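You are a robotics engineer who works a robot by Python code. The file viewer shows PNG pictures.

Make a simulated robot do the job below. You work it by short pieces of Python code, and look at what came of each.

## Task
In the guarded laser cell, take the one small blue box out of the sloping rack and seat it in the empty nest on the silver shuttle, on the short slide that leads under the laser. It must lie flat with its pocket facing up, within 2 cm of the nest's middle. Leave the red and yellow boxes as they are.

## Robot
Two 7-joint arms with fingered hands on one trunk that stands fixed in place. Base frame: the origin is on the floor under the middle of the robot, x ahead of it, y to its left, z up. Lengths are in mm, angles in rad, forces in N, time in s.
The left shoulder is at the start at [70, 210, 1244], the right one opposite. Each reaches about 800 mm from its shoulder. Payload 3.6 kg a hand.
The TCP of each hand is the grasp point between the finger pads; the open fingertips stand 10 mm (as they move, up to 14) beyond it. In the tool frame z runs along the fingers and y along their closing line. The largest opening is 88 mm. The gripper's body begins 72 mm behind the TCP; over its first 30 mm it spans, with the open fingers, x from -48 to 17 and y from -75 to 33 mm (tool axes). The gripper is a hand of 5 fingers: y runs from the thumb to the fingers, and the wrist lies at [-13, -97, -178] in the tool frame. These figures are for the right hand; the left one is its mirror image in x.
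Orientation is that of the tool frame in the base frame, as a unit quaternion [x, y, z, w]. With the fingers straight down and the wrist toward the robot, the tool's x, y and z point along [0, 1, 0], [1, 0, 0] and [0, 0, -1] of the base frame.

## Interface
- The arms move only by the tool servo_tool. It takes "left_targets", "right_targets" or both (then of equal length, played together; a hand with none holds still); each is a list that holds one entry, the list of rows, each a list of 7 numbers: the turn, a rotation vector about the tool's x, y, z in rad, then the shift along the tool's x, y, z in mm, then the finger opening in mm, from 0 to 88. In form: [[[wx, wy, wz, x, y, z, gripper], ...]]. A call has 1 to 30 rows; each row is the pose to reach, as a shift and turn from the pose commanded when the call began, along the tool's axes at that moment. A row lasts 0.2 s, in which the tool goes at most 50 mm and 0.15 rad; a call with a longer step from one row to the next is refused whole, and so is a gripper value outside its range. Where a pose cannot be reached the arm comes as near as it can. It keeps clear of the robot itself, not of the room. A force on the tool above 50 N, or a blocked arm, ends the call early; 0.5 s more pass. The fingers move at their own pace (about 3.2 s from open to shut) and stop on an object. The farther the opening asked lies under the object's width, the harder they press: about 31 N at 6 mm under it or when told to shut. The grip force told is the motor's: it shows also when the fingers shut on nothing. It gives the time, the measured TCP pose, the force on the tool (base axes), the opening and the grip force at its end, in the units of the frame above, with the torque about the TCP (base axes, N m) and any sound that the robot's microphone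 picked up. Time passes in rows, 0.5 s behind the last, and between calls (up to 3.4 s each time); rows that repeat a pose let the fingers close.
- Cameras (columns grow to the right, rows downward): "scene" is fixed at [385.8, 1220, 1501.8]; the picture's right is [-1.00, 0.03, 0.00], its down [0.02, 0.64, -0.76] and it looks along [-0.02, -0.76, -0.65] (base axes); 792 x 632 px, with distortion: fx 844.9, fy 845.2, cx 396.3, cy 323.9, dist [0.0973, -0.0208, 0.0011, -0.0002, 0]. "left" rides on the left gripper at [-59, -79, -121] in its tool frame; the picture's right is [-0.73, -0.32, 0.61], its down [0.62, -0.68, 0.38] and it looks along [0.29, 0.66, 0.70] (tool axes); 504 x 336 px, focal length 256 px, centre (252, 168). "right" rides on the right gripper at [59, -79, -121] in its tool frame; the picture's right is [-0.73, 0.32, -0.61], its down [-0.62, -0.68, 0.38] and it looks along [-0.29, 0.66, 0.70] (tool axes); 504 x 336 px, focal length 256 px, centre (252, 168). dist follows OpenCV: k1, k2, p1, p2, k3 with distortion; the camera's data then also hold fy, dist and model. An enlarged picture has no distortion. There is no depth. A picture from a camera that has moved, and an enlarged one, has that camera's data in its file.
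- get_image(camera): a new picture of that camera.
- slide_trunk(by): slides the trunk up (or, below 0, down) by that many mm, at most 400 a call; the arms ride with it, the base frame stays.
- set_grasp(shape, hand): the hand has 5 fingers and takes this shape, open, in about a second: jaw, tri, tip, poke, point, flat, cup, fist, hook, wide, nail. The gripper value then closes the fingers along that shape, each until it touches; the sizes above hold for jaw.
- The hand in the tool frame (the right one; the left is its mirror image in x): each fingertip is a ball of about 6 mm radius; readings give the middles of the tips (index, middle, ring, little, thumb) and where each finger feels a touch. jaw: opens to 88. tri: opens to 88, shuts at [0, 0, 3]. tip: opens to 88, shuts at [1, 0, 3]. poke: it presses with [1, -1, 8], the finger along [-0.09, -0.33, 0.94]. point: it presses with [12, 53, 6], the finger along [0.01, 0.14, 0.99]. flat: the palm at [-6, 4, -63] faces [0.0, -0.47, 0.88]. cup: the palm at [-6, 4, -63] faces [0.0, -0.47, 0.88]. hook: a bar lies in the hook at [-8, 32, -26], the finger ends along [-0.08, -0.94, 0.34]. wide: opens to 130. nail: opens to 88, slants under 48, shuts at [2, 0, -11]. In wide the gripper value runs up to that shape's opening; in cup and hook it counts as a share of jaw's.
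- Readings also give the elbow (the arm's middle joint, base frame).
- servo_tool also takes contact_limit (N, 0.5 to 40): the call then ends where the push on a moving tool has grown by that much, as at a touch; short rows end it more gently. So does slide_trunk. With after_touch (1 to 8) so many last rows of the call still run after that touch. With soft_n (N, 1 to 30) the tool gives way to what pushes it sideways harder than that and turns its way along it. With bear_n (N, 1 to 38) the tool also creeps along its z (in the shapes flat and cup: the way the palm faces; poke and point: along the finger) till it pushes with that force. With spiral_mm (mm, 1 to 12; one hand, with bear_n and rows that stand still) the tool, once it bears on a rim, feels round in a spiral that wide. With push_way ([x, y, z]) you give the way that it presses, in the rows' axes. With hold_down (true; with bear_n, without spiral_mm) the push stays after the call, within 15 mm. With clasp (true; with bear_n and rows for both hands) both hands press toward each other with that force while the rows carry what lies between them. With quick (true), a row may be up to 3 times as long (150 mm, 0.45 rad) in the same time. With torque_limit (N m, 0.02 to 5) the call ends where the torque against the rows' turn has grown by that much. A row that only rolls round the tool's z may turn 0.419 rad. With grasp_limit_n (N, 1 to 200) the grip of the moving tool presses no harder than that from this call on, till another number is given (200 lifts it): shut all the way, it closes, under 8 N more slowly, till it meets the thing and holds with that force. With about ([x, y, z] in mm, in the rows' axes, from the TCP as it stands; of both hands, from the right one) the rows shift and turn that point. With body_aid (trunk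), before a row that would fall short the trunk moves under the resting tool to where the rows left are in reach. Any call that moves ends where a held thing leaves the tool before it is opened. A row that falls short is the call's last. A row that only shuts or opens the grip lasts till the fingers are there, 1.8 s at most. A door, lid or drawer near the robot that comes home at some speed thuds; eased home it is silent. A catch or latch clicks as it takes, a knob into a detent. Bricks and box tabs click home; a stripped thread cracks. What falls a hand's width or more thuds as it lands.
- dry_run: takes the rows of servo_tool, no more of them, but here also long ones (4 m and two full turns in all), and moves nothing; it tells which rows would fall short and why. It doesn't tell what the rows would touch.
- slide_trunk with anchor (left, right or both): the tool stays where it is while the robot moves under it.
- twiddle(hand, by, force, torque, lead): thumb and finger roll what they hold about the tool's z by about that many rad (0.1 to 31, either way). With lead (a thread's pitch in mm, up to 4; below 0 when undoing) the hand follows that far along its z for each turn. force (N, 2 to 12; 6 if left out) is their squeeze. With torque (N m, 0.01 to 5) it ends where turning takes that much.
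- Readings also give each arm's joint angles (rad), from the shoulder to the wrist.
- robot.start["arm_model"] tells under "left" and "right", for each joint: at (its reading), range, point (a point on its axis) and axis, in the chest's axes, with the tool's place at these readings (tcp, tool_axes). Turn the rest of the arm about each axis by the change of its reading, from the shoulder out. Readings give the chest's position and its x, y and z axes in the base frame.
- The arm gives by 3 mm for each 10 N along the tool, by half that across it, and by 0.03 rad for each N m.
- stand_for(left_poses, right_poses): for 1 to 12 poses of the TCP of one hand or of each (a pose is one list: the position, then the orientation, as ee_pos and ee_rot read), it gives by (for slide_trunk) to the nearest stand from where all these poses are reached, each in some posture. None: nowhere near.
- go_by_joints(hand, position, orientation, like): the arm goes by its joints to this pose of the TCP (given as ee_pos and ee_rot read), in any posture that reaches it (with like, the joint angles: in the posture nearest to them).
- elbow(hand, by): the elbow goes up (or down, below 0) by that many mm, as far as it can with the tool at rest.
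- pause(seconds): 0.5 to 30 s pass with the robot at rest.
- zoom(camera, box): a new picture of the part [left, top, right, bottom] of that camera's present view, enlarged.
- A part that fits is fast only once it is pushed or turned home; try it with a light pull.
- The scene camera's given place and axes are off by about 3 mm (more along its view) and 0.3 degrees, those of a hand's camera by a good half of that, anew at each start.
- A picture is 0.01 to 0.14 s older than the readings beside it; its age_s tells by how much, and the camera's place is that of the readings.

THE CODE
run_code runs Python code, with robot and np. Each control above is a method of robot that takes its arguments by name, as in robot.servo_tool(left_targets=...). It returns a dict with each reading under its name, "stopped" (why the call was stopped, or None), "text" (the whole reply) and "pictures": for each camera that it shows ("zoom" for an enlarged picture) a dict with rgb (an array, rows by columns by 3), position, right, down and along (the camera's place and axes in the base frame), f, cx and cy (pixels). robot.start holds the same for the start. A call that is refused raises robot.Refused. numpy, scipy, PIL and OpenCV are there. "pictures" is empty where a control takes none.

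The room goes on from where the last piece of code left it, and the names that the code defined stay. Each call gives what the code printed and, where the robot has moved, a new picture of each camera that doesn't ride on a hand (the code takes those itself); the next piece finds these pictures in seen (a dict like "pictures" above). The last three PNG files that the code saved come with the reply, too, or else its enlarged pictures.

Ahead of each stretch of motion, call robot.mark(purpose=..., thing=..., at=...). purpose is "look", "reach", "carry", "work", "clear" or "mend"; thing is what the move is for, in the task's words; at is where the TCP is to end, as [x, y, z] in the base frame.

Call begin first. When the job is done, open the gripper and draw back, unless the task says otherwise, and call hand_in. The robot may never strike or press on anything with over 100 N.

Request:
begin()

```text
The code runs in /workdir/runs/start0.
time_s: 0.0
left_ee_pos: [313.0, 474.8, 1142.8]
left_ee_rot: [0.706, 0.708, 0.0, 0.001]
left_ft_force: [0.1, -0.5, 0.3]
left_wrist_torque: [0.01, 0.0, 0.0]
left_gripper_width: 87.6
left_grip_force: 0.0
left_shape: jaw
left_fingertips: [[-5.2, 48.7, 2.7], [9.3, 50.4, 3.4], [23.1, 49.7, -0.1], [36.4, 48.4, -15.4], [0.0, -49.5, 0.4]]
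left_joint angles: [1.129, 2.241, -1.082, 2.213, 1.841, -0.867, 0.04]
left_elbow: [-78.5, 466.8, 1327.6]
right_ee_pos: [568.5, 22.9, 1113.1]
right_ee_rot: [0.707, 0.707, 0.0, 0.0]
right_ft_force: [0.6, 0.1, 0.5]
right_wrist_torque: [-0.03, 0.02, -0.02]
right_gripper_width: 87.6
right_grip_force: 0.0
right_shape: jaw
right_fingertips: [[5.7, 49.4, 1.9], [-8.0, 50.1, 2.6], [-22.8, 50.0, 0.4], [-35.9, 48.3, -16.2], [-0.2, -50.6, 0.1]]
right_joint angles: [1.894, 0.258, -1.831, 1.609, -1.915, 1.255, -1.691]
right_elbow: [358.3, -258.7, 1333.8]
trunk travel left (down, up): [-780.0, 160.0]
chest position: [2.3, 0.9, 1244.7]
chest axes: [[1.0, 0.0004, -0.0018], [-0.0004, 1.0, -0.0016], [0.0018, 0.0016, 1.0]]
at 0 s; pictures: scene
```

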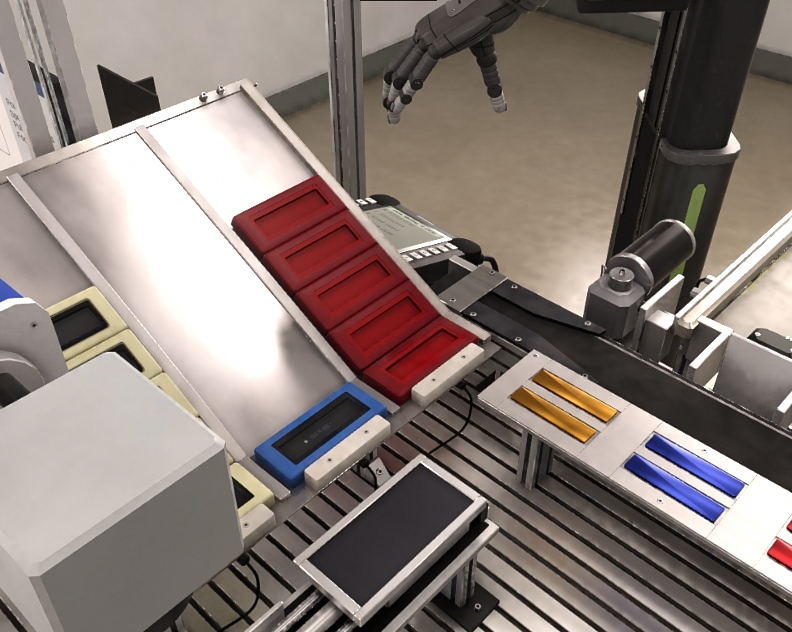

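```python
from PIL import Image
import cv2, json
print(robot.start.keys())
print(robot.start['arm_model'])
P={}
for c in ['scene','left','right']:
    r=robot.get_image(camera=c)
    p=r['pictures'][c]; P[c]=p
    print(c,{k:v for k,v in p.items() if k!='rgb'})
    Image.fromarray(p['rgb']).resize((p['rgb'].shape[1]*2,p['rgb'].shape[0]*2),Image.LANCZOS).save(c+'0.png')
```

```text
dict_keys(['stopped', 'text', 'time_s', 'left_ee_pos', 'left_ee_rot', 'left_ft_force', 'left_wrist_torque', 'left_gripper_width', 'left_grip_force', 'left_shape', 'left_fingertips', 'left_joint angles', 'left_elbow', 'right_ee_pos', 'right_ee_rot', 'right_ft_force', 'right_wrist_torque', 'right_gripper_width', 'right_grip_force', 'right_shape', 'right_fingertips', 'right_joint angles', 'right_elbow', 'trunk travel left (down, up)', 'chest position', 'chest axes', 'pictures', 'arm_model'])
{'left': {'at': [1.12853, 2.24083, -1.08141, 2.21238, 1.84115, -0.8683, 0.04014], 'range': [[-1.15192, 2.96706], [-0.40143, 2.56563], [-2.56563, 2.56563], [0.03491, 2.51327], [-2.86234, 2.86234], [-1.41372, 1.41372], [-3.00197, 3.00197]], 'point': [[67.8, 140.4, 0.5], [67.8, 208.3, 0.6], [16.1, 280.4, 25.1], [-80.5, 464.6, 86.0], [13.8, 489.7, 89.4], [211.5, 483.7, 78.7], [244.7, 483.8, 34.9]], 'axis': [[0.0, -1.0, -0.0016], [0.4264, -0.0014, 0.9045], [0.5617, -0.7834, -0.266], [-0.0431, 0.2934, -0.955], [-0.9981, 0.0299, 0.0542], [-0.0313, -0.9992, -0.0258], [-0.6042, -0.0017, 0.7969]], 'slides': [False, False, False, False, False, False, False], 'tcp': [308.9, 471.5, -98.8], 'tool_axes': [[-0.0007, 1.0, 0.0016], [1.0, 0.0007, 0.003], [0.003, 0.0016, -1.0]]}, 'right': {'at': [1.89316, 0.25779, -1.82998, 1.60989, -1.91515, 1.25472, -1.69175], 'range': [[-1.15192, 2.96706], [-0.40143, 2.56563], [-2.56563, 2.56563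], [0.03491, 2.51327], [-2.86234, 2.86234], [-1.41372, 1.41372], [-3.00197, 3.00197]], 'point': [[67.8, -144.3, 0.0], [67.8, -212.2, -0.1], [152.2, -235.8, 28.2], [358.2, -263.4, 89.6], [411.2, -181.8, 82.0], [466.5, 5.2, 47.4], [499.8, 5.4, 3.6]], 'axis': [[0.0, -1.0, -0.0016], [0.3185, 0.0015, -0.9479], [0.9166, -0.2555, 0.3076], [-0.2459, 0.2464, 0.9375], [0.2792, 0.9442, -0.1749], [-0.7907, 0.1228, -0.5998], [0.6046, 0.0028, -0.7965]], 'slides': [False, False, False, False, False, False, False], 'tcp': [564.0, 18.4, -130.1], 'tool_axes': [[0.0, 1.0, 0.0036], [1.0, 0.0, 0.0035], [0.0035, 0.0036, -1.0]]}}
scene {'position': array([ 385.8, 1220. , 1501.8]), 'right': array([-0.9996,  0.0293,  0.    ]), 'down': array([ 0.0189,  0.6449, -0.764 ]), 'along': array([-0.0224, -0.7637, -0.6452]), 'f': 844.9, 'cx': 396.3, 'cy': 323.9, 'fy': 845.2, 'dist': array([ 0.0973, -0.0208,  0.0011, -0.0002,  0.    ]), 'model': 'radial', 'age_s': 0.063}
left {'position': array([ 233.4,  415.4, 1263.3]), 'right': array([-0.3216, -0.7281, -0.6053]), 'down': array([-0.6822,  0.6215, -0.3852]), 'along': array([ 0.6567,  0.2891, -0.6966]), 'f': 255.8, 'cx': 252.0, 'cy': 168.0, 'age_s': 0.044}
right {'position': array([ 487.6,   80.8, 1233.1]), 'right': array([ 0.3235, -0.7264,  0.6064]), 'down': array([-0.6814, -0.6234, -0.3834]), 'along': array([ 0.6566, -0.2891, -0.6966]), 'f': 255.8, 'cx': 252.0, 'cy': 168.0, 'age_s': 0.026}
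at 0 s; pictures: scene0.png, left0.png, right0.png
```

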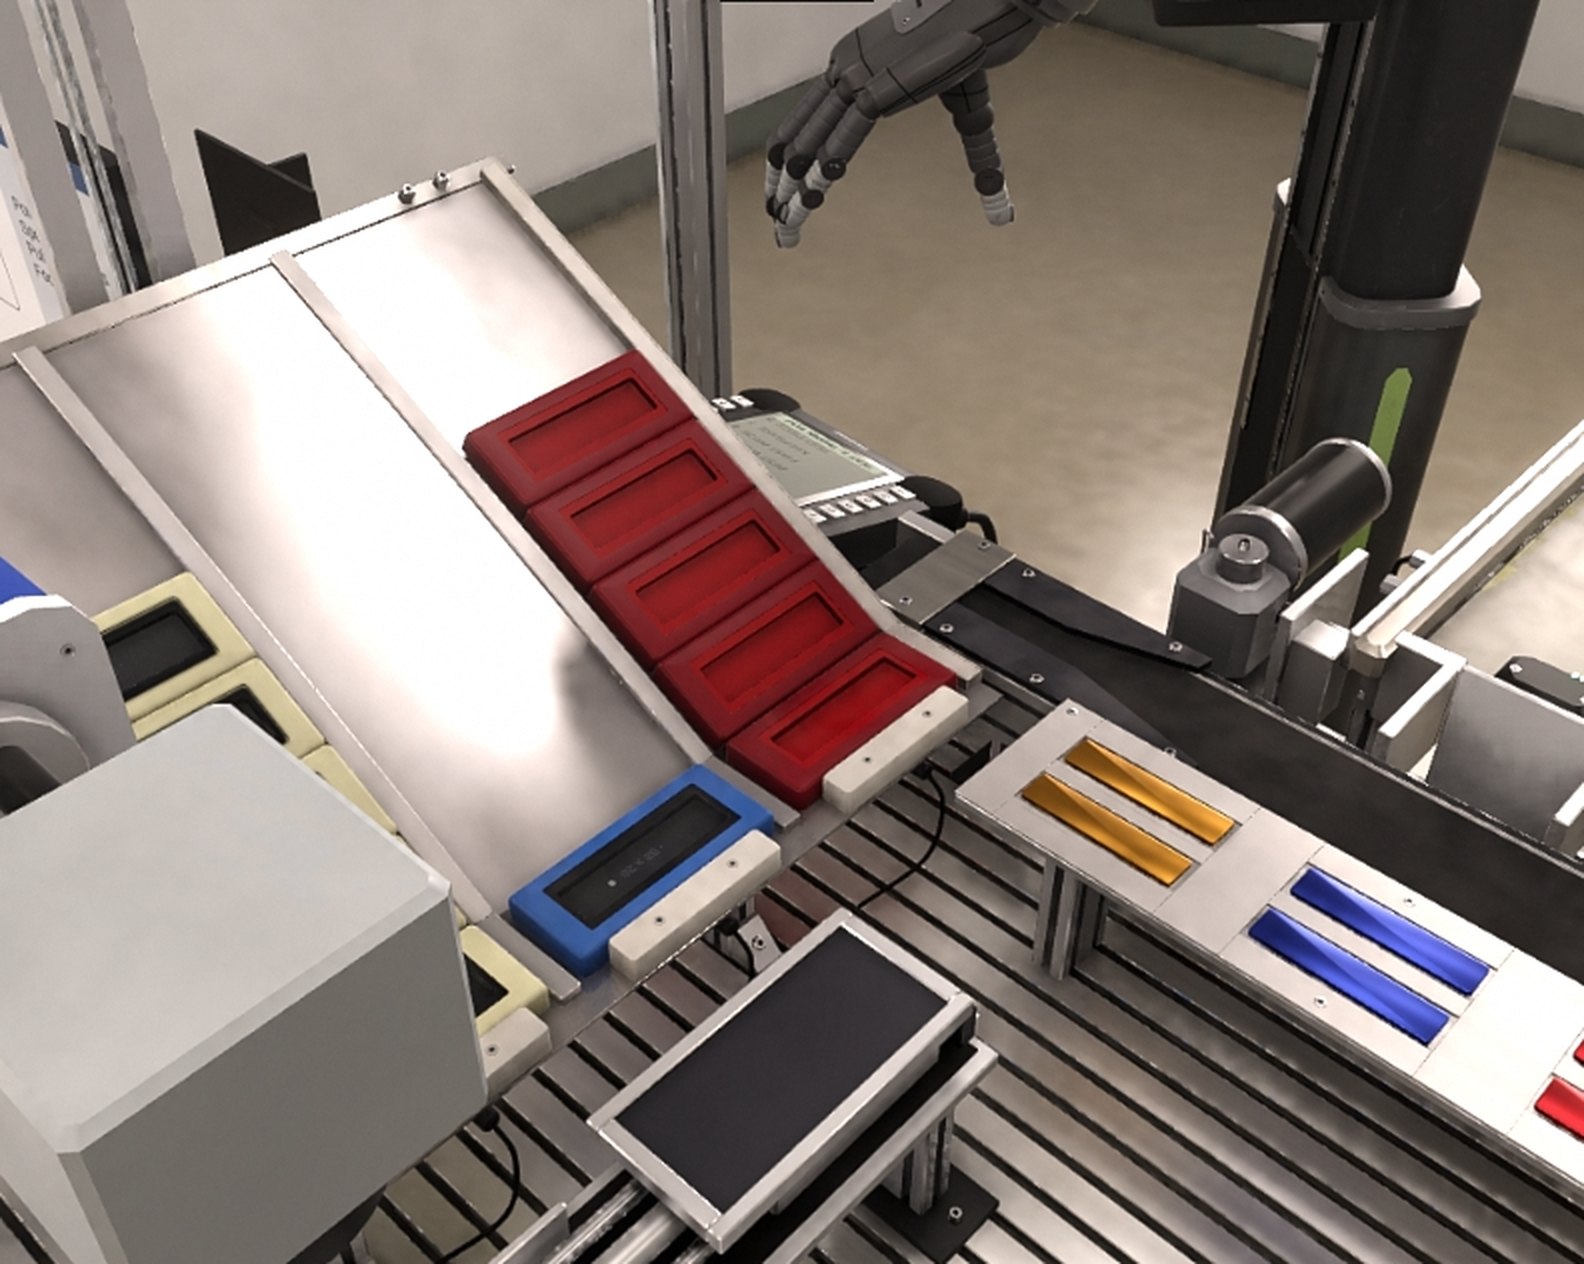

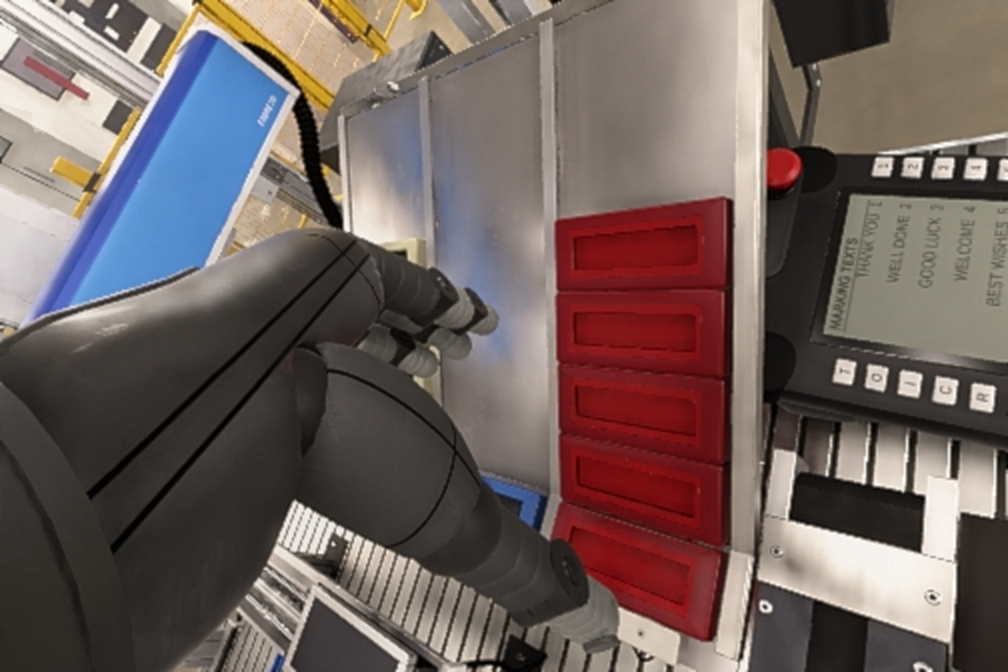

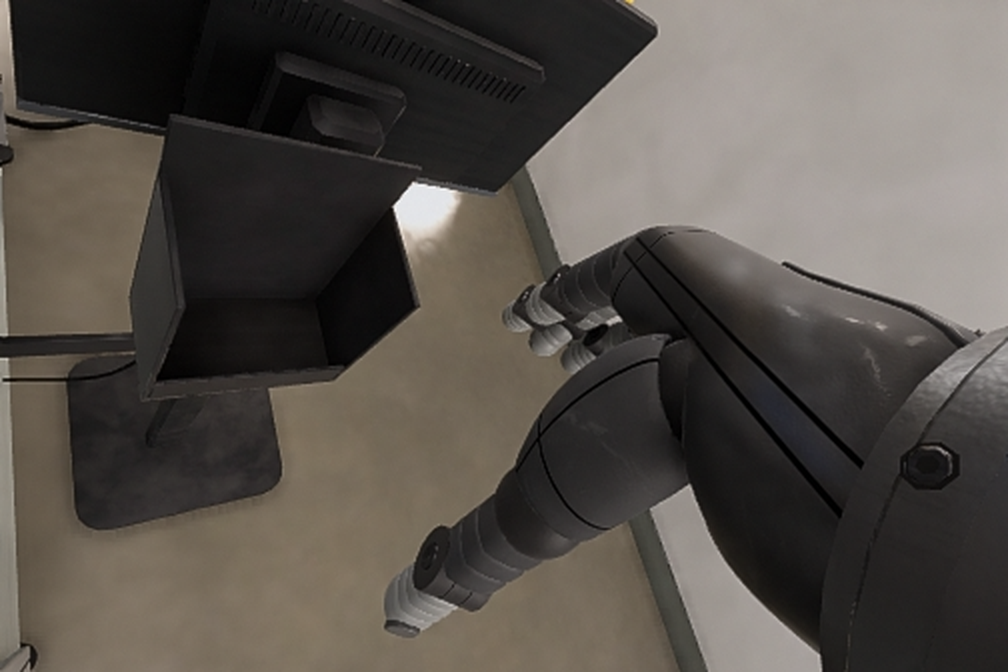

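```python
Z={}
def zm(name,cam,box):
    r=robot.zoom(camera=cam,box=box); p=r['pictures']['zoom']; Z[name]=p
    print(name,p['rgb'].shape,{k:v for k,v in p.items() if k!='rgb'})
    Image.fromarray(p['rgb']).save(name+'.png'); return p
zm('s_blue','scene',[235,360,415,504])
zm('s_nest','scene',[280,445,515,632])
zm('s_red','scene',[330,280,510,424]);
```

```text
s_blue (632, 792, 3) {'position': array([ 385.8, 1220. , 1501.8]), 'right': array([-0.9996,  0.0293,  0.    ]), 'down': array([ 0.0189,  0.6449, -0.764 ]), 'along': array([-0.0224, -0.7637, -0.6452]), 'f': 3730.5, 'cx': 709.5, 'cy': -158.7, 'age_s': 0.063}
s_nest (632, 792, 3) {'position': array([ 385.8, 1220. , 1501.8]), 'right': array([-0.9996,  0.0293,  0.    ]), 'down': array([ 0.0189,  0.6449, -0.764 ]), 'along': array([-0.0224, -0.7637, -0.6452]), 'f': 2859.0, 'cx': 391.8, 'cy': -402.0, 'age_s': 0.063}
s_red (632, 792, 3) {'position': array([ 385.8, 1220. , 1501.8]), 'right': array([-0.9996,  0.0293,  0.    ]), 'down': array([ 0.0189,  0.6449, -0.764 ]), 'along': array([-0.0224, -0.7637, -0.6452]), 'f': 3716.3, 'cx': 292.0, 'cy': 192.8, 'age_s': 0.063}
at 0 s; pictures: s_blue.png, s_nest.png, s_red.png
```

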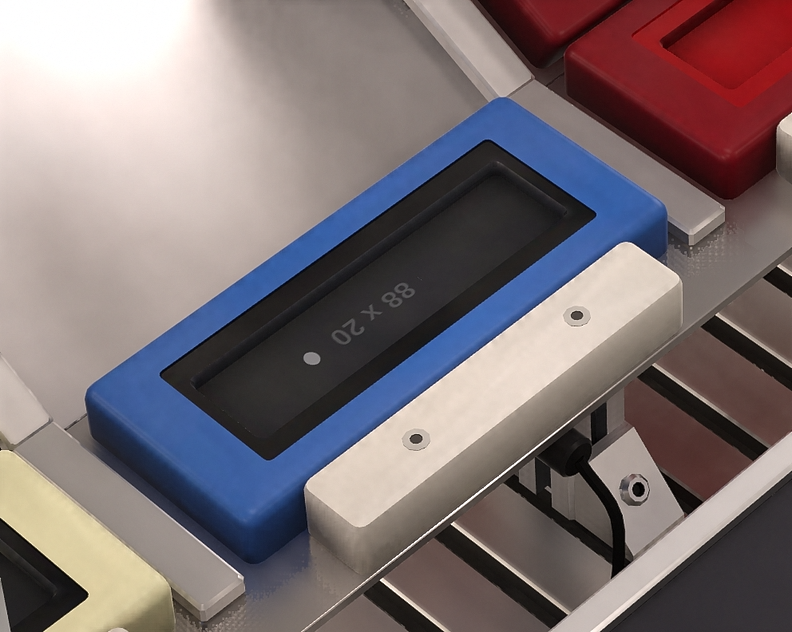

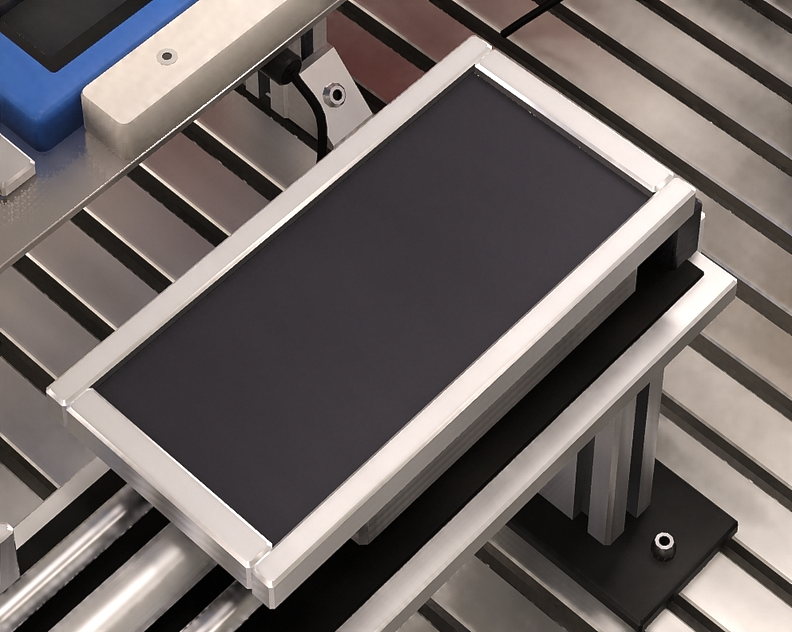

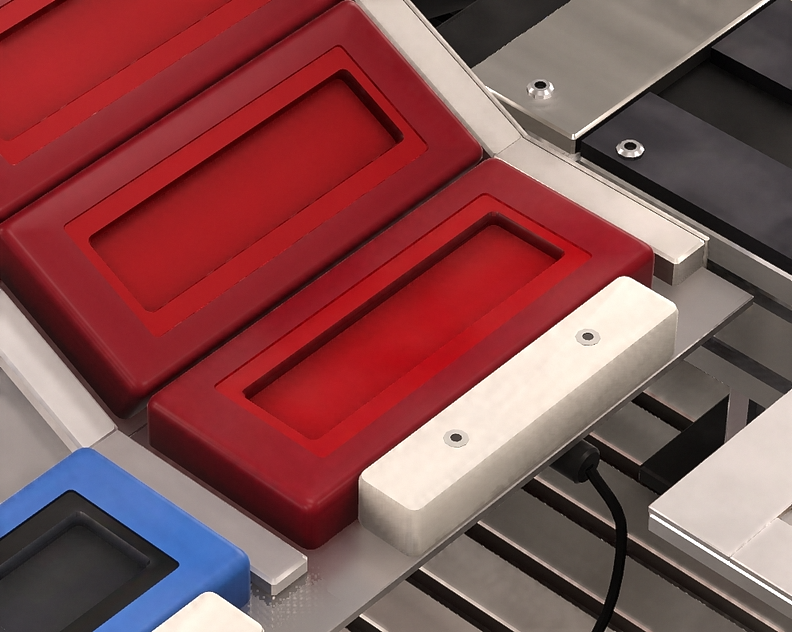

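```python
zm('l_a','left',[230,216,410,336])
zm('l_b','left',[110,246,245,336])
zm('l_c','left',[260,80,440,200]);
```

```text
l_a (336, 504, 3) {'position': array([ 233.4,  415.4, 1263.3]), 'right': array([-0.3216, -0.7281, -0.6053]), 'down': array([-0.6822,  0.6215, -0.3852]), 'along': array([ 0.6567,  0.2891, -0.6966]), 'f': 716.2, 'cx': 61.6, 'cy': -134.4, 'age_s': 0.044}
l_b (336, 504, 3) {'position': array([ 233.4,  415.4, 1263.3]), 'right': array([-0.3216, -0.7281, -0.6053]), 'down': array([-0.6822,  0.6215, -0.3852]), 'along': array([ 0.6567,  0.2891, -0.6966]), 'f': 954.9, 'cx': 530.1, 'cy': -291.2, 'age_s': 0.044}
l_c (336, 504, 3) {'position': array([ 233.4,  415.4, 1263.3]), 'right': array([-0.3216, -0.7281, -0.6053]), 'down': array([-0.6822,  0.6215, -0.3852]), 'along': array([ 0.6567,  0.2891, -0.6966]), 'f': 716.2, 'cx': -22.4, 'cy': 246.4, 'age_s': 0.044}
at 0 s; pictures: l_a.png, l_b.png, l_c.png
```

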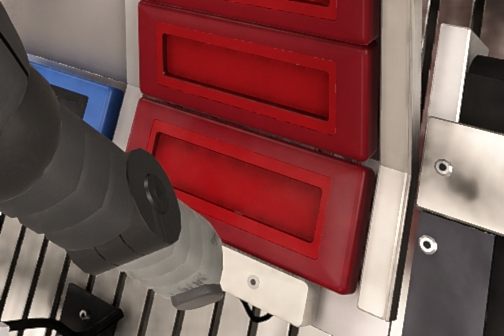

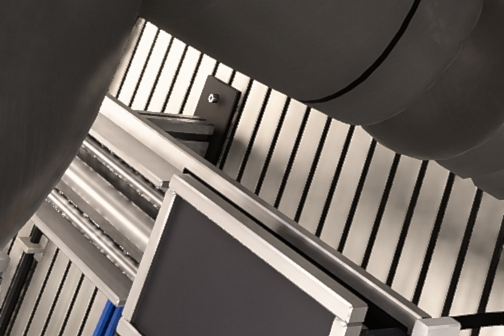

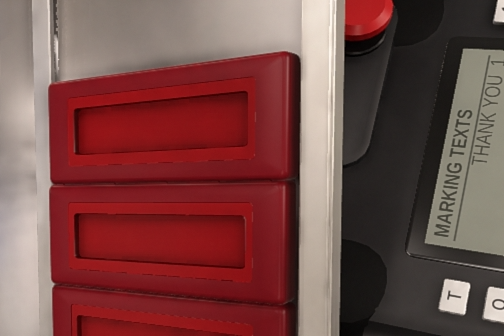

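```python
zm('s_top','scene',[210,160,410,320])
zm('s_left','scene',[0,260,400,580])
zm('s_hand','scene',[320,0,620,240]);
```

```text
s_top (632, 792, 3) {'position': array([ 385.8, 1220. , 1501.8]), 'right': array([-0.9996,  0.0293,  0.    ]), 'down': array([ 0.0189,  0.6449, -0.764 ]), 'along': array([-0.0224, -0.7637, -0.6452]), 'f': 3349.4, 'cx': 736.3, 'cy': 647.6, 'age_s': 0.063}
s_left (632, 792, 3) {'position': array([ 385.8, 1220. , 1501.8]), 'right': array([-0.9996,  0.0293,  0.    ]), 'down': array([ 0.0189,  0.6449, -0.764 ]), 'along': array([-0.0224, -0.7637, -0.6452]), 'f': 1682.8, 'cx': 779.0, 'cy': 127.2, 'age_s': 0.063}
s_hand (632, 792, 3) {'position': array([ 385.8, 1220. , 1501.8]), 'right': array([-0.9996,  0.0293,  0.    ]), 'down': array([ 0.0189,  0.6449, -0.764 ]), 'along': array([-0.0224, -0.7637, -0.6452]), 'f': 2243.5, 'cx': 202.1, 'cy': 849.1, 'age_s': 0.063}
at 0 s; pictures: s_top.png, s_left.png, s_hand.png
```

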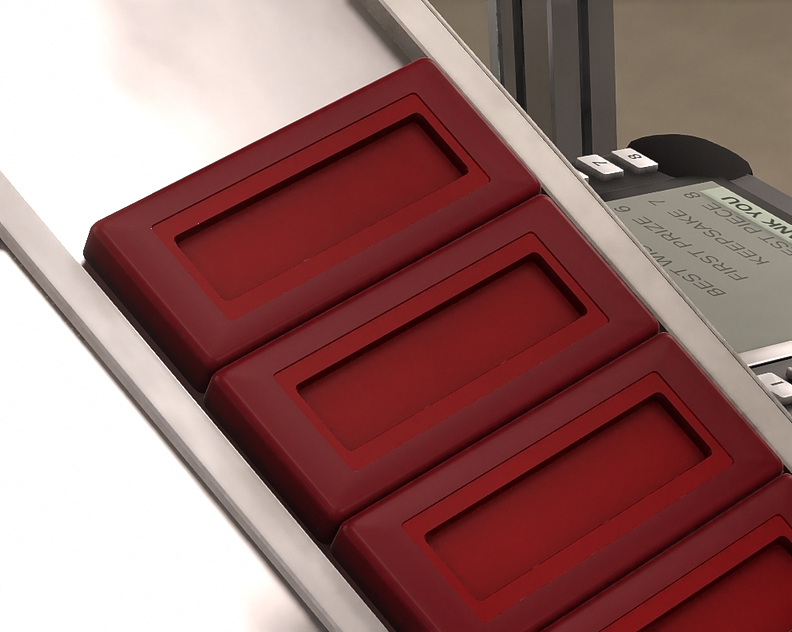

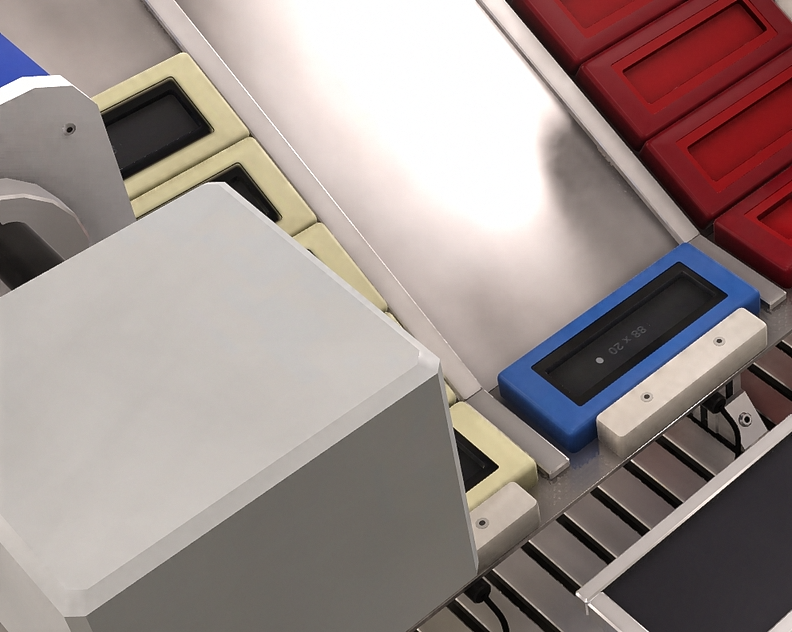

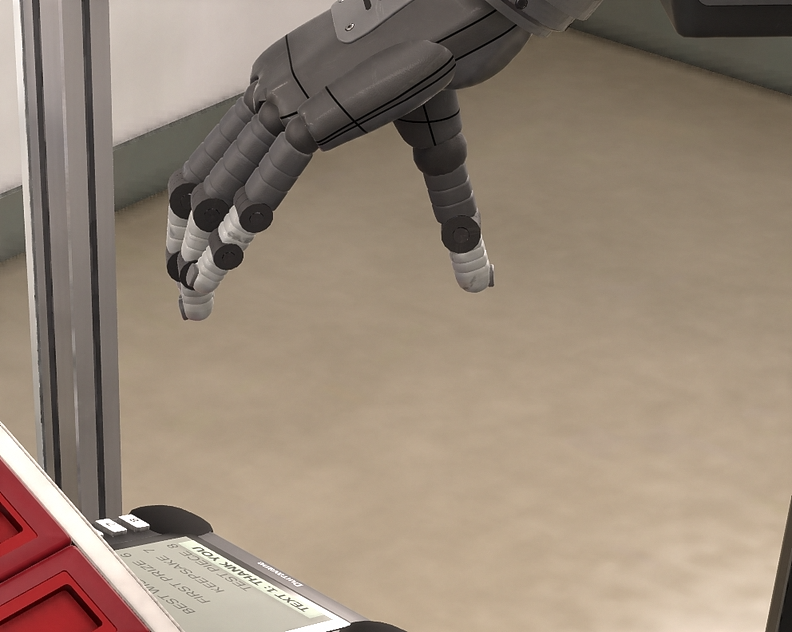

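```python
np.set_printoptions(precision=2,suppress=True,linewidth=150)
def ray(p,uv):
    if 'dist' in p:
        K=np.array([[p['f'],0,p['cx']],[0,p['fy'],p['cy']],[0,0,1]])
        x,y=cv2.undistortPoints(np.array([[uv]],float),K,np.array(p['dist']))[0,0]
    else:
        x=(uv[0]-p['cx'])/p['f']; y=(uv[1]-p['cy'])/p['f']
    d=p['along']+x*p['right']+y*p['down']
    return np.array(p['position'],float),d/np.linalg.norm(d)
def tri(*obs):
    A=np.zeros((3,3));b=np.zeros(3);rs=[ray(p,uv) for p,uv in obs]
    for o,d in rs:
        M=np.eye(3)-np.outer(d,d);A+=M;b+=M@o
    X=np.linalg.solve(A,b)
    return X,[round(float(np.linalg.norm(np.cross(X-o,d))),2) for o,d in rs]
def onz(p,uv,z):
    o,d=ray(p,uv); return o+d*(z-o[2])/d[2]
def proj(p,X):
    v=np.array(X,float)-p['position']; z=v@p['along']; x=v@p['right']/z; y=v@p['down']/z
    if 'dist' in p:
        k1,k2,p1,p2,k3=p['dist'];r2=x*x+y*y;s=1+k1*r2+k2*r2*r2
        x,y=x*s+2*p1*x*y+p2*(r2+2*x*x),y*s+p1*(r2+2*y*y)+2*p2*x*y
    return np.stack([p['cx']+p['f']*x,p['cy']+p.get('fy',p['f'])*y],-1)
for n,a,ua,b,ub in [('screw silver','s_red',(540,87),'l_a',(443,166)),('screw black','s_red',(629,146),'l_a',(428,244)),('screw stop','s_red',(588,337),'l_a',(253,282)),
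  ('red ins1','s_red',(487,192),'l_a',(332,178)),('red ins2','s_red',(593,254),'l_a',(316,260)),('red ins3','s_red',(214,384),'l_a',(156,119)),
  ('blue ins','s_blue',(489,139),'l_a',(88,96)),('nest1','s_nest',(48,390),'l_b',(174,175)),('nest2','s_nest',(476,35),'l_b',(366,305)),
  ('nest1 in','s_nest',(91,389),'l_b',(177,194)),('nest4 in','s_nest',(271,545),'l_b',(131,321)),
  ('top ins1','s_top',(416,92),'l_c',(256,82)),('top ins2','s_top',(491,181),'l_c',(254,160)),('top ins3','s_top',(152,227),'l_c',(66,99)),('top ins4','s_top',(228,321),'l_c',(67,167))]:
    print(n,*tri((Z[a],ua),(Z[b],ub)))
```

```text
screw silver [297.07 465.15 897.92] [2.01, 2.01]
screw black [275.68 489.07 897.25] [2.45, 2.45]
screw stop [293.67 566.91 902.67] [2.28, 2.28]
red ins1 [314.22 509.81 900.23] [1.87, 1.87]
red ins2 [289.45 535.12 901.11] [2.32, 2.32]
red ins3 [383.57 579.17 900.85] [1.98, 1.98]
blue ins [417.22 613.71 901.49] [1.13, 1.13]
nest1 [451.41 836.49 942.33] [1.74, 1.74]
nest2 [347.45 728.85 937.59] [2.19, 2.19]
nest1 in [441.67 836.06 941.73] [1.74, 1.74]
nest4 in [400.13 877.02 941.92] [2.01, 2.01]
top ins1 [452.75 371.59 996.9 ] [1.6, 1.6]
top ins2 [431.45 393.6  980.59] [1.16, 1.16]
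top ins3 [522.59 442.59 999.22] [0.12, 0.12]
top ins4 [500.99 464.98 982.54] [0.9, 0.9]
at 0 s; pictures: none, as the robot has not moved
```

```python
b=Z['s_blue']
def quad(p,uvs,z):
    Q=np.array([onz(p,u,z) for u in uvs]);print(Q)
    for i in range(len(Q)):
        d=Q[(i+1)%len(Q)]-Q[i];print('  edge',round(np.linalg.norm(d),1),round(np.degrees(np.arctan2(d[1],d[0])),1))
    print('  mid',Q.mean(0));return Q
ins=quad(b,[(489,138),(598,215),(269,462),(158,375)],901)
box=quad(b,[(502,93),(672,207),(254,530),(80,391)],900)
stop=quad(b,[(627,238),(686,280),(358,531),(301,485)],902.5)
n=Z['s_nest']
nin=quad(n,[(476,64),(657,192),(272,545),(91,388)],940)
nout=quad(n,[(476,34),(698,189),(272,590),(46,390)],940)
print('rails')
for z in (885,888,891):
  quad(b,[(535,80),(724,208),(692,235),(509,100)],z)
  quad(b,[(52,420),(243,580),(203,611),(14,450)],z)
```

```text
[[418.3  612.24 901.  ]
 [393.6  637.31 901.  ]
 [462.64 706.68 901.  ]
 [487.79 681.89 901.  ]]
  edge 35.2 134.6
  edge 97.9 45.1
  edge 35.3 -44.6
  edge 98.4 -134.9
  mid [440.58 659.53 901.  ]
[[415.58 596.55 900.  ]
 [377.03 634.35 900.  ]
 [464.75 723.85 900.  ]
 [504.18 685.04 900.  ]]
  edge 54.0 135.6
  edge 125.3 45.6
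  edge 55.3 -44.5
  edge 125.2 -135.0
  mid [440.38 659.94 900.  ]
[[387.22 646.01 902.5 ]
 [374.48 659.02 902.5 ]
 [443.17 726.79 902.5 ]
 [455.46 714.33 902.5 ]]
  edge 18.2 134.4
  edge 96.5 44.6
  edge 17.5 -45.4
  edge 96.6 -135.0
  mid [415.08 686.54 902.5 ]
[[350.21 739.95 940.  ]
 [308.09 781.85 940.  ]
 [401.9  875.19 940.  ]
 [443.53 833.85 940.  ]]
  edge 59.4 135.2
  edge 132.3 44.9
  edge 58.7 -44.8
  edge 132.4 -134.8
  mid [375.93 807.71 940.  ]
[[349.69 729.91 940.  ]
 [297.98 781.23 940.  ]
 [401.87 886.01 940.  ]
 [453.82 834.08 940.  ]]
  edge 72.9 135.2
  edge 147.6 45.2
  edge 73.5 -45.0
  edge 147.3 -135.0
  mid [375.84 807.81 940.  ]
rails
[[408.52 576.79 885.  ]
 [364.88 620.42 885.  ]
 [372.44 628.74 885.  ]
 [414.63 583.44 885.  ]]
  edge 61.7 135.0
  edge 11.2 47.7
  edge 61.9 -47.0
  edge 9.0 -132.6
  mid [390.12 602.34 885.  ]
[[512.36 679.84 885.  ]
 [468.15 724.64 885.  ]
 [475.86 732.44 885.  ]
 [519.63 688.07 885.  ]]
  edge 62.9 134.6
  edge 11.0 45.3
  edge 62.3 -45.4
  edge 11.0 -131.5
  mid [494.   706.25 885.  ]
[[408.41 579.92 888.  ]
 [364.98 623.33 888.  ]
 [372.51 631.61 888.  ]
 [414.49 586.53 888.  ]]
  edge 61.4 135.0
  edge 11.2 47.7
  edge 61.6 -47.0
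  edge 9.0 -132.6
  mid [390.1  605.35 888.  ]
[[511.75 682.47 888.  ]
 [467.75 727.05 888.  ]
 [475.42 734.81 888.  ]
 [518.98 690.65 888.  ]]
  edge 62.6 134.6
  edge 10.9 45.3
  edge 62.0 -45.4
  edge 10.9 -131.5
  mid [493.48 708.74 888.  ]
[[408.3  583.05 891.  ]
 [365.09 626.25 891.  ]
 [372.57 634.49 891.  ]
 [414.35 589.63 891.  ]]
  edge 61.1 135.0
  edge 11.1 47.7
  edge 61.3 -47.0
  edge 8.9 -132.6
  mid [390.08 608.35 891.  ]
[[511.13 685.09 891.  ]
 [467.35 729.46 891.  ]
 [474.98 737.18 891.  ]
 [518.33 693.24 891.  ]]
  edge 62.3 134.6
  edge 10.9 45.3
  edge 61.7 -45.4
  edge 10.9 -131.5
  mid [492.95 711.24 891.  ]
at 0 s; pictures: none, as the robot has not moved
```

```python
zm('s_e1','scene',[320,365,410,437])
zm('s_e2','scene',[235,430,325,502])
zm('l_e1','left',[235,225,310,275]);
```

```text
s_e1 (632, 792, 3) {'position': array([ 385.8, 1220. , 1501.8]), 'right': array([-1.  ,  0.03,  0.  ]), 'down': array([ 0.02,  0.64, -0.76]), 'along': array([-0.02, -0.76, -0.65]), 'f': 7437.6, 'cx': 671.0, 'cy': -361.1, 'age_s': 0.063}
s_e2 (632, 792, 3) {'position': array([ 385.8, 1220. , 1501.8]), 'right': array([-1.  ,  0.03,  0.  ]), 'down': array([ 0.02,  0.64, -0.76]), 'along': array([-0.02, -0.76, -0.65]), 'f': 7466.2, 'cx': 1418.2, 'cy': -932.1, 'age_s': 0.063}
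l_e1 (336, 504, 3) {'position': array([ 233.4,  415.4, 1263.3]), 'right': array([-0.32, -0.73, -0.61]), 'down': array([-0.68,  0.62, -0.39]), 'along': array([ 0.66,  0.29, -0.7 ]), 'f': 1718.9, 'cx': 114.2, 'cy': -383.0, 'age_s': 0.044}
at 0 s; pictures: s_e1.png, s_e2.png, l_e1.png
```

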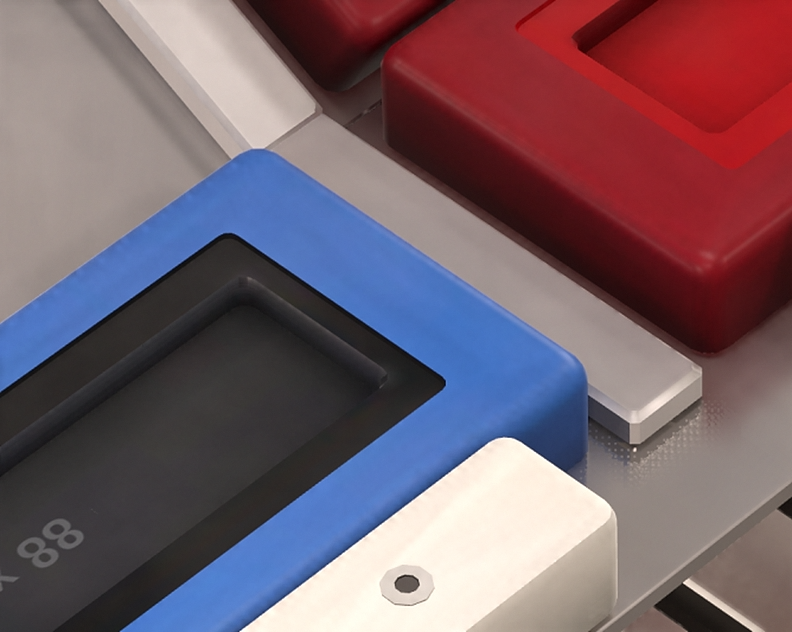

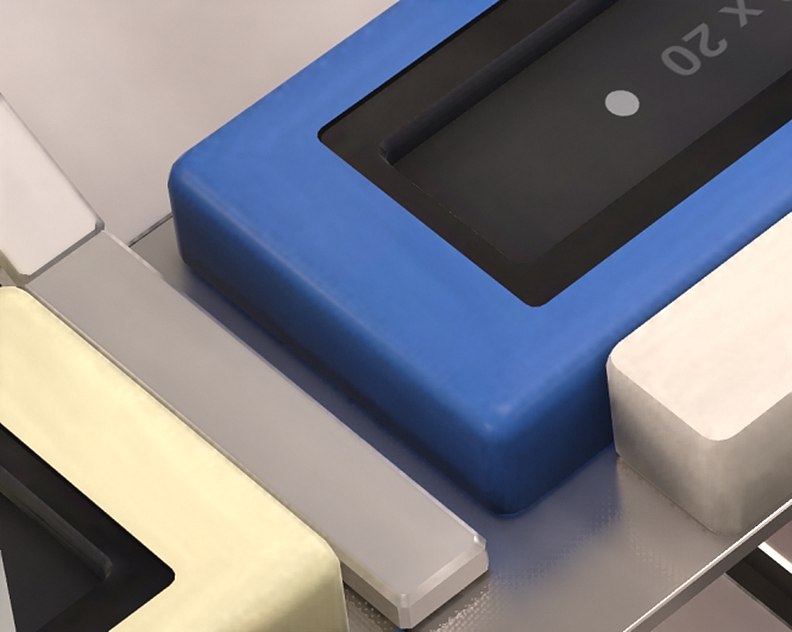

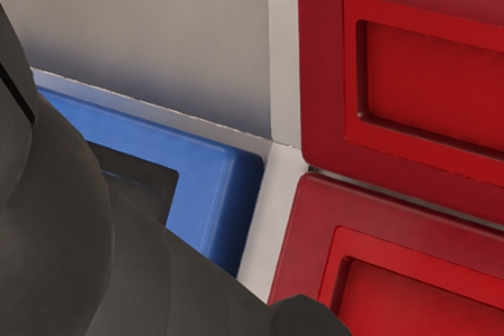

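```python
from scipy.optimize import least_squares, minimize_scalar
from scipy.spatial.transform import Rotation as Rot
U=np.array([1,1,0])/2**.5; V=np.array([-1,1,0])/2**.5; W=np.array([0,0,1.])
C=np.stack([U,V,W],1)
def uvz(X): return np.array(X)@C
def xyz(q): return np.array(q,float)@C.T
def bluemask(p):
    a=p['rgb'].astype(float); return (a[...,2]-a[...,0])
def refine(p,uv,nrm):
    from scipy.ndimage import map_coordinates
    m=bluemask(p); nrm=np.array(nrm,float);nrm/=np.linalg.norm(nrm); t=np.arange(-8,8.1,.25)
    pts=np.array(uv)[None]+t[:,None]*nrm
    s=map_coordinates(m,[pts[:,1],pts[:,0]],order=1,mode='nearest'); g=-np.gradient(cv2.GaussianBlur(s[None],(0,0),3)[0]); return pts[np.argmax(g)]+.5
obs=[]
for nm,l,nr in [('s_e1',[(20,308),(100,250),(200,179)],(-.6,-.8)),('s_e1',[(300,168),(400,236),(500,303),(550,338)],(.56,-.83)),('s_e1',[(587,400),(587,440)],(1,0)),('s_e1',[(257,149)],(0,-1)),
   ('s_e2',[(380,11),(300,67),(200,141)],(-.6,-.8)),('s_e2',[(170,195),(175,235)],(-1,.1)),('s_e2',[(200,283),(480,503)],(-.6,.8)),('s_e2',[(510,515)],(0,1)),('s_e2',[(560,487),(595,459)],(.6,.8))]:
    for uv in l: obs.append((Z[nm],refine(Z[nm],uv,nr)))
def sd(par,X,zt=901):
    cu,cv_,yaw,L,Wd,H,r=par
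    q=uvz(X)-[cu,cv_,zt-H/2]; c,s=np.cos(yaw),np.sin(yaw); q=np.array([c*q[0]+s*q[1],-s*q[0]+c*q[1],q[2]])
    d=np.abs(q)-(np.array([L,Wd,H])/2-r); return np.linalg.norm(np.maximum(d,0))+min(d.max(),0)-r
def res(par):
    out=[]
    for p,uv in obs:
        o,d=ray(p,uv); out.append(minimize_scalar(lambda t:sd(par,o+d*t),bounds=(700,950),method='bounded',options={'xatol':1e-6}).fun)
    return out
f=least_squares(res,[778,155,0,124,55,17,3],diff_step=1e-4);print(f.x,f.fun)
print('insert mid',uvz(ins.mean(0)),'stop',uvz(stop),'nest',uvz(nin),uvz(nout))
zb=901-f.x[5]
def height(p,uvb,uvt,zb):
    B=onz(p,uvb,zb);o,d=ray(p,uvt);t=((B-o)[:2]@d[:2])/(d[:2]@d[:2]);return uvz(B),(o+d*t)[2]
print('rail near',height(Z['s_e1'],(636,445),(636,419),zb),height(Z['s_e1'],(703,398),(703,369),zb))
print('rail far',height(Z['s_e2'],(405,629),(403,597),zb),height(Z['s_e2'],(489,568),(487,538),zb))
print('stop',height(Z['s_e2'],(728,534),(717,440),zb))
print('red corner',uvz(onz(Z['s_e1'],(709,355),zb)))
print('pocket',uvz(onz(Z['s_e1'],(244,274),901)),uvz(onz(Z['s_e1'],(390,375),901)),uvz(onz(Z['s_e2'],(377,148),901)),height(Z['s_e1'],(244,277),(245,305),901))
```

```text
[777.75 154.42   0.   127.25  55.42  17.88   4.37] [ 0.    0.03  0.01 -0.05 -0.03  0.02  0.02  0.05  0.01 -0.02 -0.    0.01  0.01 -0.03 -0.04  0.06 -0.01  0.02  0.06 -0.13]
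insert mid [777.9  154.82 901.  ] stop [[730.6  182.99 902.5 ]
 [730.8  201.2  902.5 ]
 [827.28 200.55 902.5 ]
 [827.17 183.05 902.5 ]] nest [[770.86 275.59 940.  ]
 [770.71 334.99 940.  ]
 [903.04 334.67 940.  ]
 [903.24 276.   940.  ]] [[763.39 268.85 940.  ]
 [763.11 341.71 940.  ]
 [910.67 342.34 940.  ]
 [910.68 268.89 940.  ]]
rail near (array([709.06, 182.27, 883.12]), np.float64(887.3851332543614)) (array([698.39, 182.76, 883.12]), np.float64(887.8795023085726))
rail far (array([855.23, 182.24, 883.12]), np.float64(888.2666568971858)) (array([844.09, 182.59, 883.12]), np.float64(887.9614772449954))
stop (array([824.07, 197.36, 883.12]), np.float64(898.3334739347889))
red corner [692.89 178.56 883.12]
pocket [732.6  143.23 901.  ] [732.49 166.57 901.  ] [823.62 143.4  901.  ] (array([732.94, 143.57, 901.  ]), np.float64(896.4984406234291))
at 0 s; pictures: none, as the robot has not moved
```

```python
zm('l_las','left',[0,0,255,170])
zm('l_post','left',[324,0,504,120])
zm('s_right','scene',[450,120,792,440]);
```

```text
l_las (336, 504, 3) {'position': array([ 233.4,  415.4, 1263.3]), 'right': array([-0.32, -0.73, -0.61]), 'down': array([-0.68,  0.62, -0.39]), 'along': array([ 0.66,  0.29, -0.7 ]), 'f': 505.6, 'cx': 498.1, 'cy': 332.0, 'age_s': 0.044}
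l_post (336, 504, 3) {'position': array([ 233.4,  415.4, 1263.3]), 'right': array([-0.32, -0.73, -0.61]), 'down': array([-0.68,  0.62, -0.39]), 'along': array([ 0.66,  0.29, -0.7 ]), 'f': 716.2, 'cx': -201.6, 'cy': 470.4, 'age_s': 0.044}
s_right (632, 792, 3) {'position': array([ 385.8, 1220. , 1501.8]), 'right': array([-1.  ,  0.03,  0.  ]), 'down': array([ 0.02,  0.64, -0.76]), 'along': array([-0.02, -0.76, -0.65]), 'f': 1677.3, 'cx': -3.3, 'cy': 402.4, 'age_s': 0.063}
at 0 s; pictures: l_las.png, l_post.png, s_right.png
```

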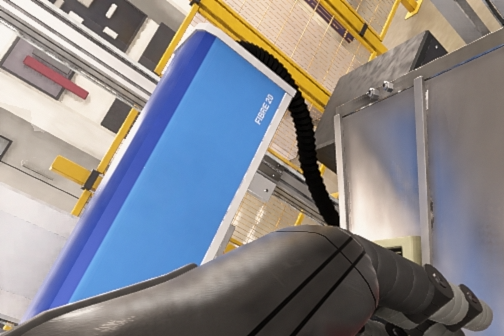

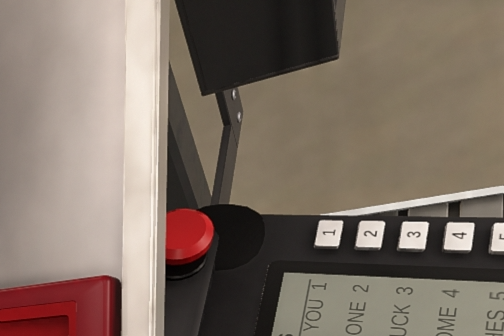

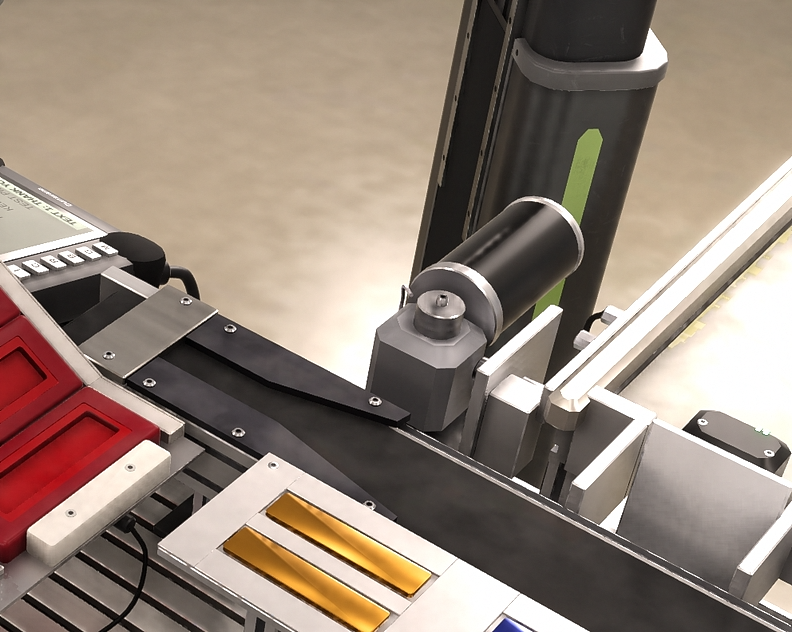

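```python
def onax(p,uv,i,val):
    o,d=ray(p,uv);o=uvz(o);d=uvz(d);return o+d*(val-o[i])/d[i]
S=P['scene']
for z in (1100,1150,1180,1200,1230):
    print(z,[onax(S,uv,2,z) for uv in [(110,351),(226,443),(35,577),(30,298)]])
for u in (950,970,990,1010):
    print(u,[onax(Z['l_las'],uv,0,u) for uv in [(296,92),(205,262),(216,38),(70,300),(195,30),(30,315)]])
for u in (450,500,550,600): print('post',onax(S,(346,190),0,u),onax(S,(343,0),0,u))
for u in (450,500,550):
    q=onax(S,(346,190),0,u)
    print(u,[(proj(P['left'],xyz([q[0],q[1],z])),proj(P['right'],xyz([q[0],q[1],z]))) for z in (0,500,830,1000)])
print('rack top', uvz(tri((S,(140,129)),(P['left'],(273,11)))[0]))
print('crease',onax(Z['s_e2'],(150,230),2,883.1), 'top ins',uvz([452.75,371.59,996.9]),uvz([431.45,393.6,980.59]),uvz([522.59,442.59,999.22]),uvz([500.99,464.98,982.54]))
AM=robot.start['arm_model']['left']
CH=np.array(robot.start['chest position']);CA=np.array(robot.start['chest axes']).T
def fk(q,dz=0,pts=False):
    R=np.eye(3);t=np.zeros(3);PP=[]
    for i in range(7):
        p=np.array(AM['point'][i]);a=np.array(AM['axis'][i]);PP.append(CH+[0,0,dz]+CA@(R@p+t))
        Ri=Rot.from_rotvec(a/np.linalg.norm(a)*(q[i]-AM['at'][i])).as_matrix()
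        t=R@(p-Ri@p)+t;R=R@Ri
    X=CH+[0,0,dz]+CA@(R@np.array(AM['tcp'])+t);RR=CA@R@np.array(AM['tool_axes']).T
    return (X,RR,np.array(PP)) if pts else (X,RR)
q0=np.array(robot.start['left_joint angles']);print(fk(q0,0,True))
lo,hi=np.array(AM['range']).T
def ik(X,R,q,dz=0):
    def r(x):
        a,b=fk(x,dz);return np.r_[a-X,300*Rot.from_matrix(b@R.T).as_rotvec(),0.5*(x-q)]
    s=least_squares(r,np.clip(q,lo+.031,hi-.031),bounds=(lo+.03,hi-.03));return s.x,np.linalg.norm(s.fun[:6])
R0=np.stack([-U,V,-W],1)
def ori(tv,tu=0,yaw=0):
    # tv: lean of the wrist toward the robot (about closing axis); tu: thumb side raised
    return Rot.from_rotvec(W*np.radians(yaw)).as_matrix()@Rot.from_rotvec(-U*np.radians(tu)).as_matrix()@Rot.from_rotvec(-V*np.radians(tv)).as_matrix()@R0
print(uvz(ori(12,10)@np.array([13,-97,-178])),uvz(ori(12,10)@np.array([0,-50,0])))
def pose(q,R): return list(map(float,np.r_[xyz(q),Rot.from_matrix(R).as_quat()]))
for tv in (6,10,14,18,22):
    for uu in (812,825,837):
        print(tv,uu,robot.stand_for(left_poses=[pose([uu,305,948],ori(tv))])['text'][:100].replace('\n',' '))
```

```text
1100 [array([ 948.74,  137.22, 1100.  ]), array([ 947.06,  265.1 , 1100.  ]), array([1074.15,  266.62, 1100.  ]), array([ 956.11,   42.32, 1100.  ])]
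1150 [array([ 971.97,  193.55, 1150.  ]), array([ 970.5 ,  305.51, 1150.  ]), array([1081.78,  306.84, 1150.  ]), array([ 978.43,  110.46, 1150.  ])]
1180 [array([ 985.92,  227.35, 1180.  ]), array([ 984.57,  329.76, 1180.  ]), array([1086.36,  330.98, 1180.  ]), array([ 991.82,  151.34, 1180.  ])]
1200 [array([ 995.21,  249.88, 1200.  ]), array([ 993.95,  345.93, 1200.  ]), array([1089.41,  347.07, 1200.  ]), array([1000.75,  178.59, 1200.  ])]
1230 [array([1009.15,  283.67, 1230.  ]), array([1008.02,  370.18, 1230.  ]), array([1093.99,  371.2 , 1230.  ]), array([1014.14,  219.48, 1230.  ])]
950 [array([ 950.  , -161.62, 1127.87]), array([ 950.  ,   30.48, 1133.33]), array([ 950.  , -153.13, 1203.49]), array([ 950.  ,  100.39, 1202.95]), array([ 950.  , -146.48, 1218.61]), array([ 950.  ,  119.72, 1218.7 ])]
970 [array([ 970.  , -173.44, 1122.35]), array([ 970.  ,   26.48, 1128.04]), array([ 970.  , -164.6 , 1201.06]), array([ 970.  ,   99.24, 1200.5 ]), array([ 970.  , -157.68, 1216.79]), array([ 970.  ,  119.35, 1216.88])]
990 [array([ 990.  , -185.26, 1116.84]), array([ 990.  ,   22.48, 1122.74]), array([ 990.  , -176.08, 1198.62]), array([ 990.  ,   98.09, 1198.04]), array([ 990.  , -168.89, 1214.98]), array([ 990.  ,  118.98, 1215.07])]
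1010 [array([1010.  , -197.08, 1111.33]), array([1010.  ,   18.48, 1117.45]), array([1010.  , -187.55, 1196.19]), array([1010.  ,   96.93, 1195.58]), array([1010.  , -180.09, 1213.16]), array([1010.  ,  118.62, 1213.25])]
post [ 450.   -151.49  891.79] [ 450.   -141.44 1148.47]
post [500.   -97.41 936.28] [ 500.    -88.1  1174.24]
post [550.   -43.33 980.78] [ 550.    -34.76 1200.02]
post [ 600.     10.74 1025.28] [ 600.     18.59 1225.79]
450 [(array([482.07, 229.78]), array([-30.72, 310.25])), (array([486.6 , 183.43]), array([-79.11, 311.43])), (array([494.29, 104.88]), array([-202.36,  314.43])), (array([503.76,   8.12]), array([-529.69,  322.41]))]
500 [(array([463.52, 241.17]), array([-57.74, 299.77])), (array([457.45, 202.69]), array([-131.89,  292.09])), (array([447.49, 139.47]), array([-338.84,  270.65])), (array([435.74,  64.85]), array([-1057.71,   196.18]))]
550 [(array([445.69, 252.11]), array([-86.47, 288.63])), (array([430.08, 220.78]), array([-191.01,  270.42])), (array([405.15, 170.77]), array([-515.89,  213.85])), (array([376.84, 113.97]), array([-2238.49,   -86.11]))]
rack top [ 706.54 -202.   1061.94]
crease [838.92 121.17 883.1 ] top ins [582.9  -57.39 996.9 ] [583.4  -26.76 980.59] [682.49 -56.57 999.22] [683.04 -25.46 982.54]
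(array([ 310.95,  472.2 , 1144.58]), array([[-0.,  1.,  0.],
       [ 1.,  0., -0.],
       [-0.,  0., -1.]]), array([[  70.04,  141.33, 1244.85],
       [  70.02,  209.23, 1244.84],
       [  18.31,  281.34, 1269.3 ],
       [ -78.31,  465.58, 1330.03],
       [  15.99,  490.7 , 1333.2 ],
       [ 213.67,  484.7 , 1322.12],
       [ 246.84,  484.73, 1278.3 ]]))
[-49.72 -65.76 185.65] [  0.   -49.24   8.68]
6 812 by: None
6 825 by: None
6 837 by: None
10 812 by: None
10 825 by: None
10 837 by: None
14 812 by: -100.0
14 825 by: None
14 837 by: None
18 812 by: -100.0
18 825 by: None
18 837 by: None
22 812 by: -100.0
22 825 by: -100.0
22 837 by: None
at 0 s; pictures: scene
```

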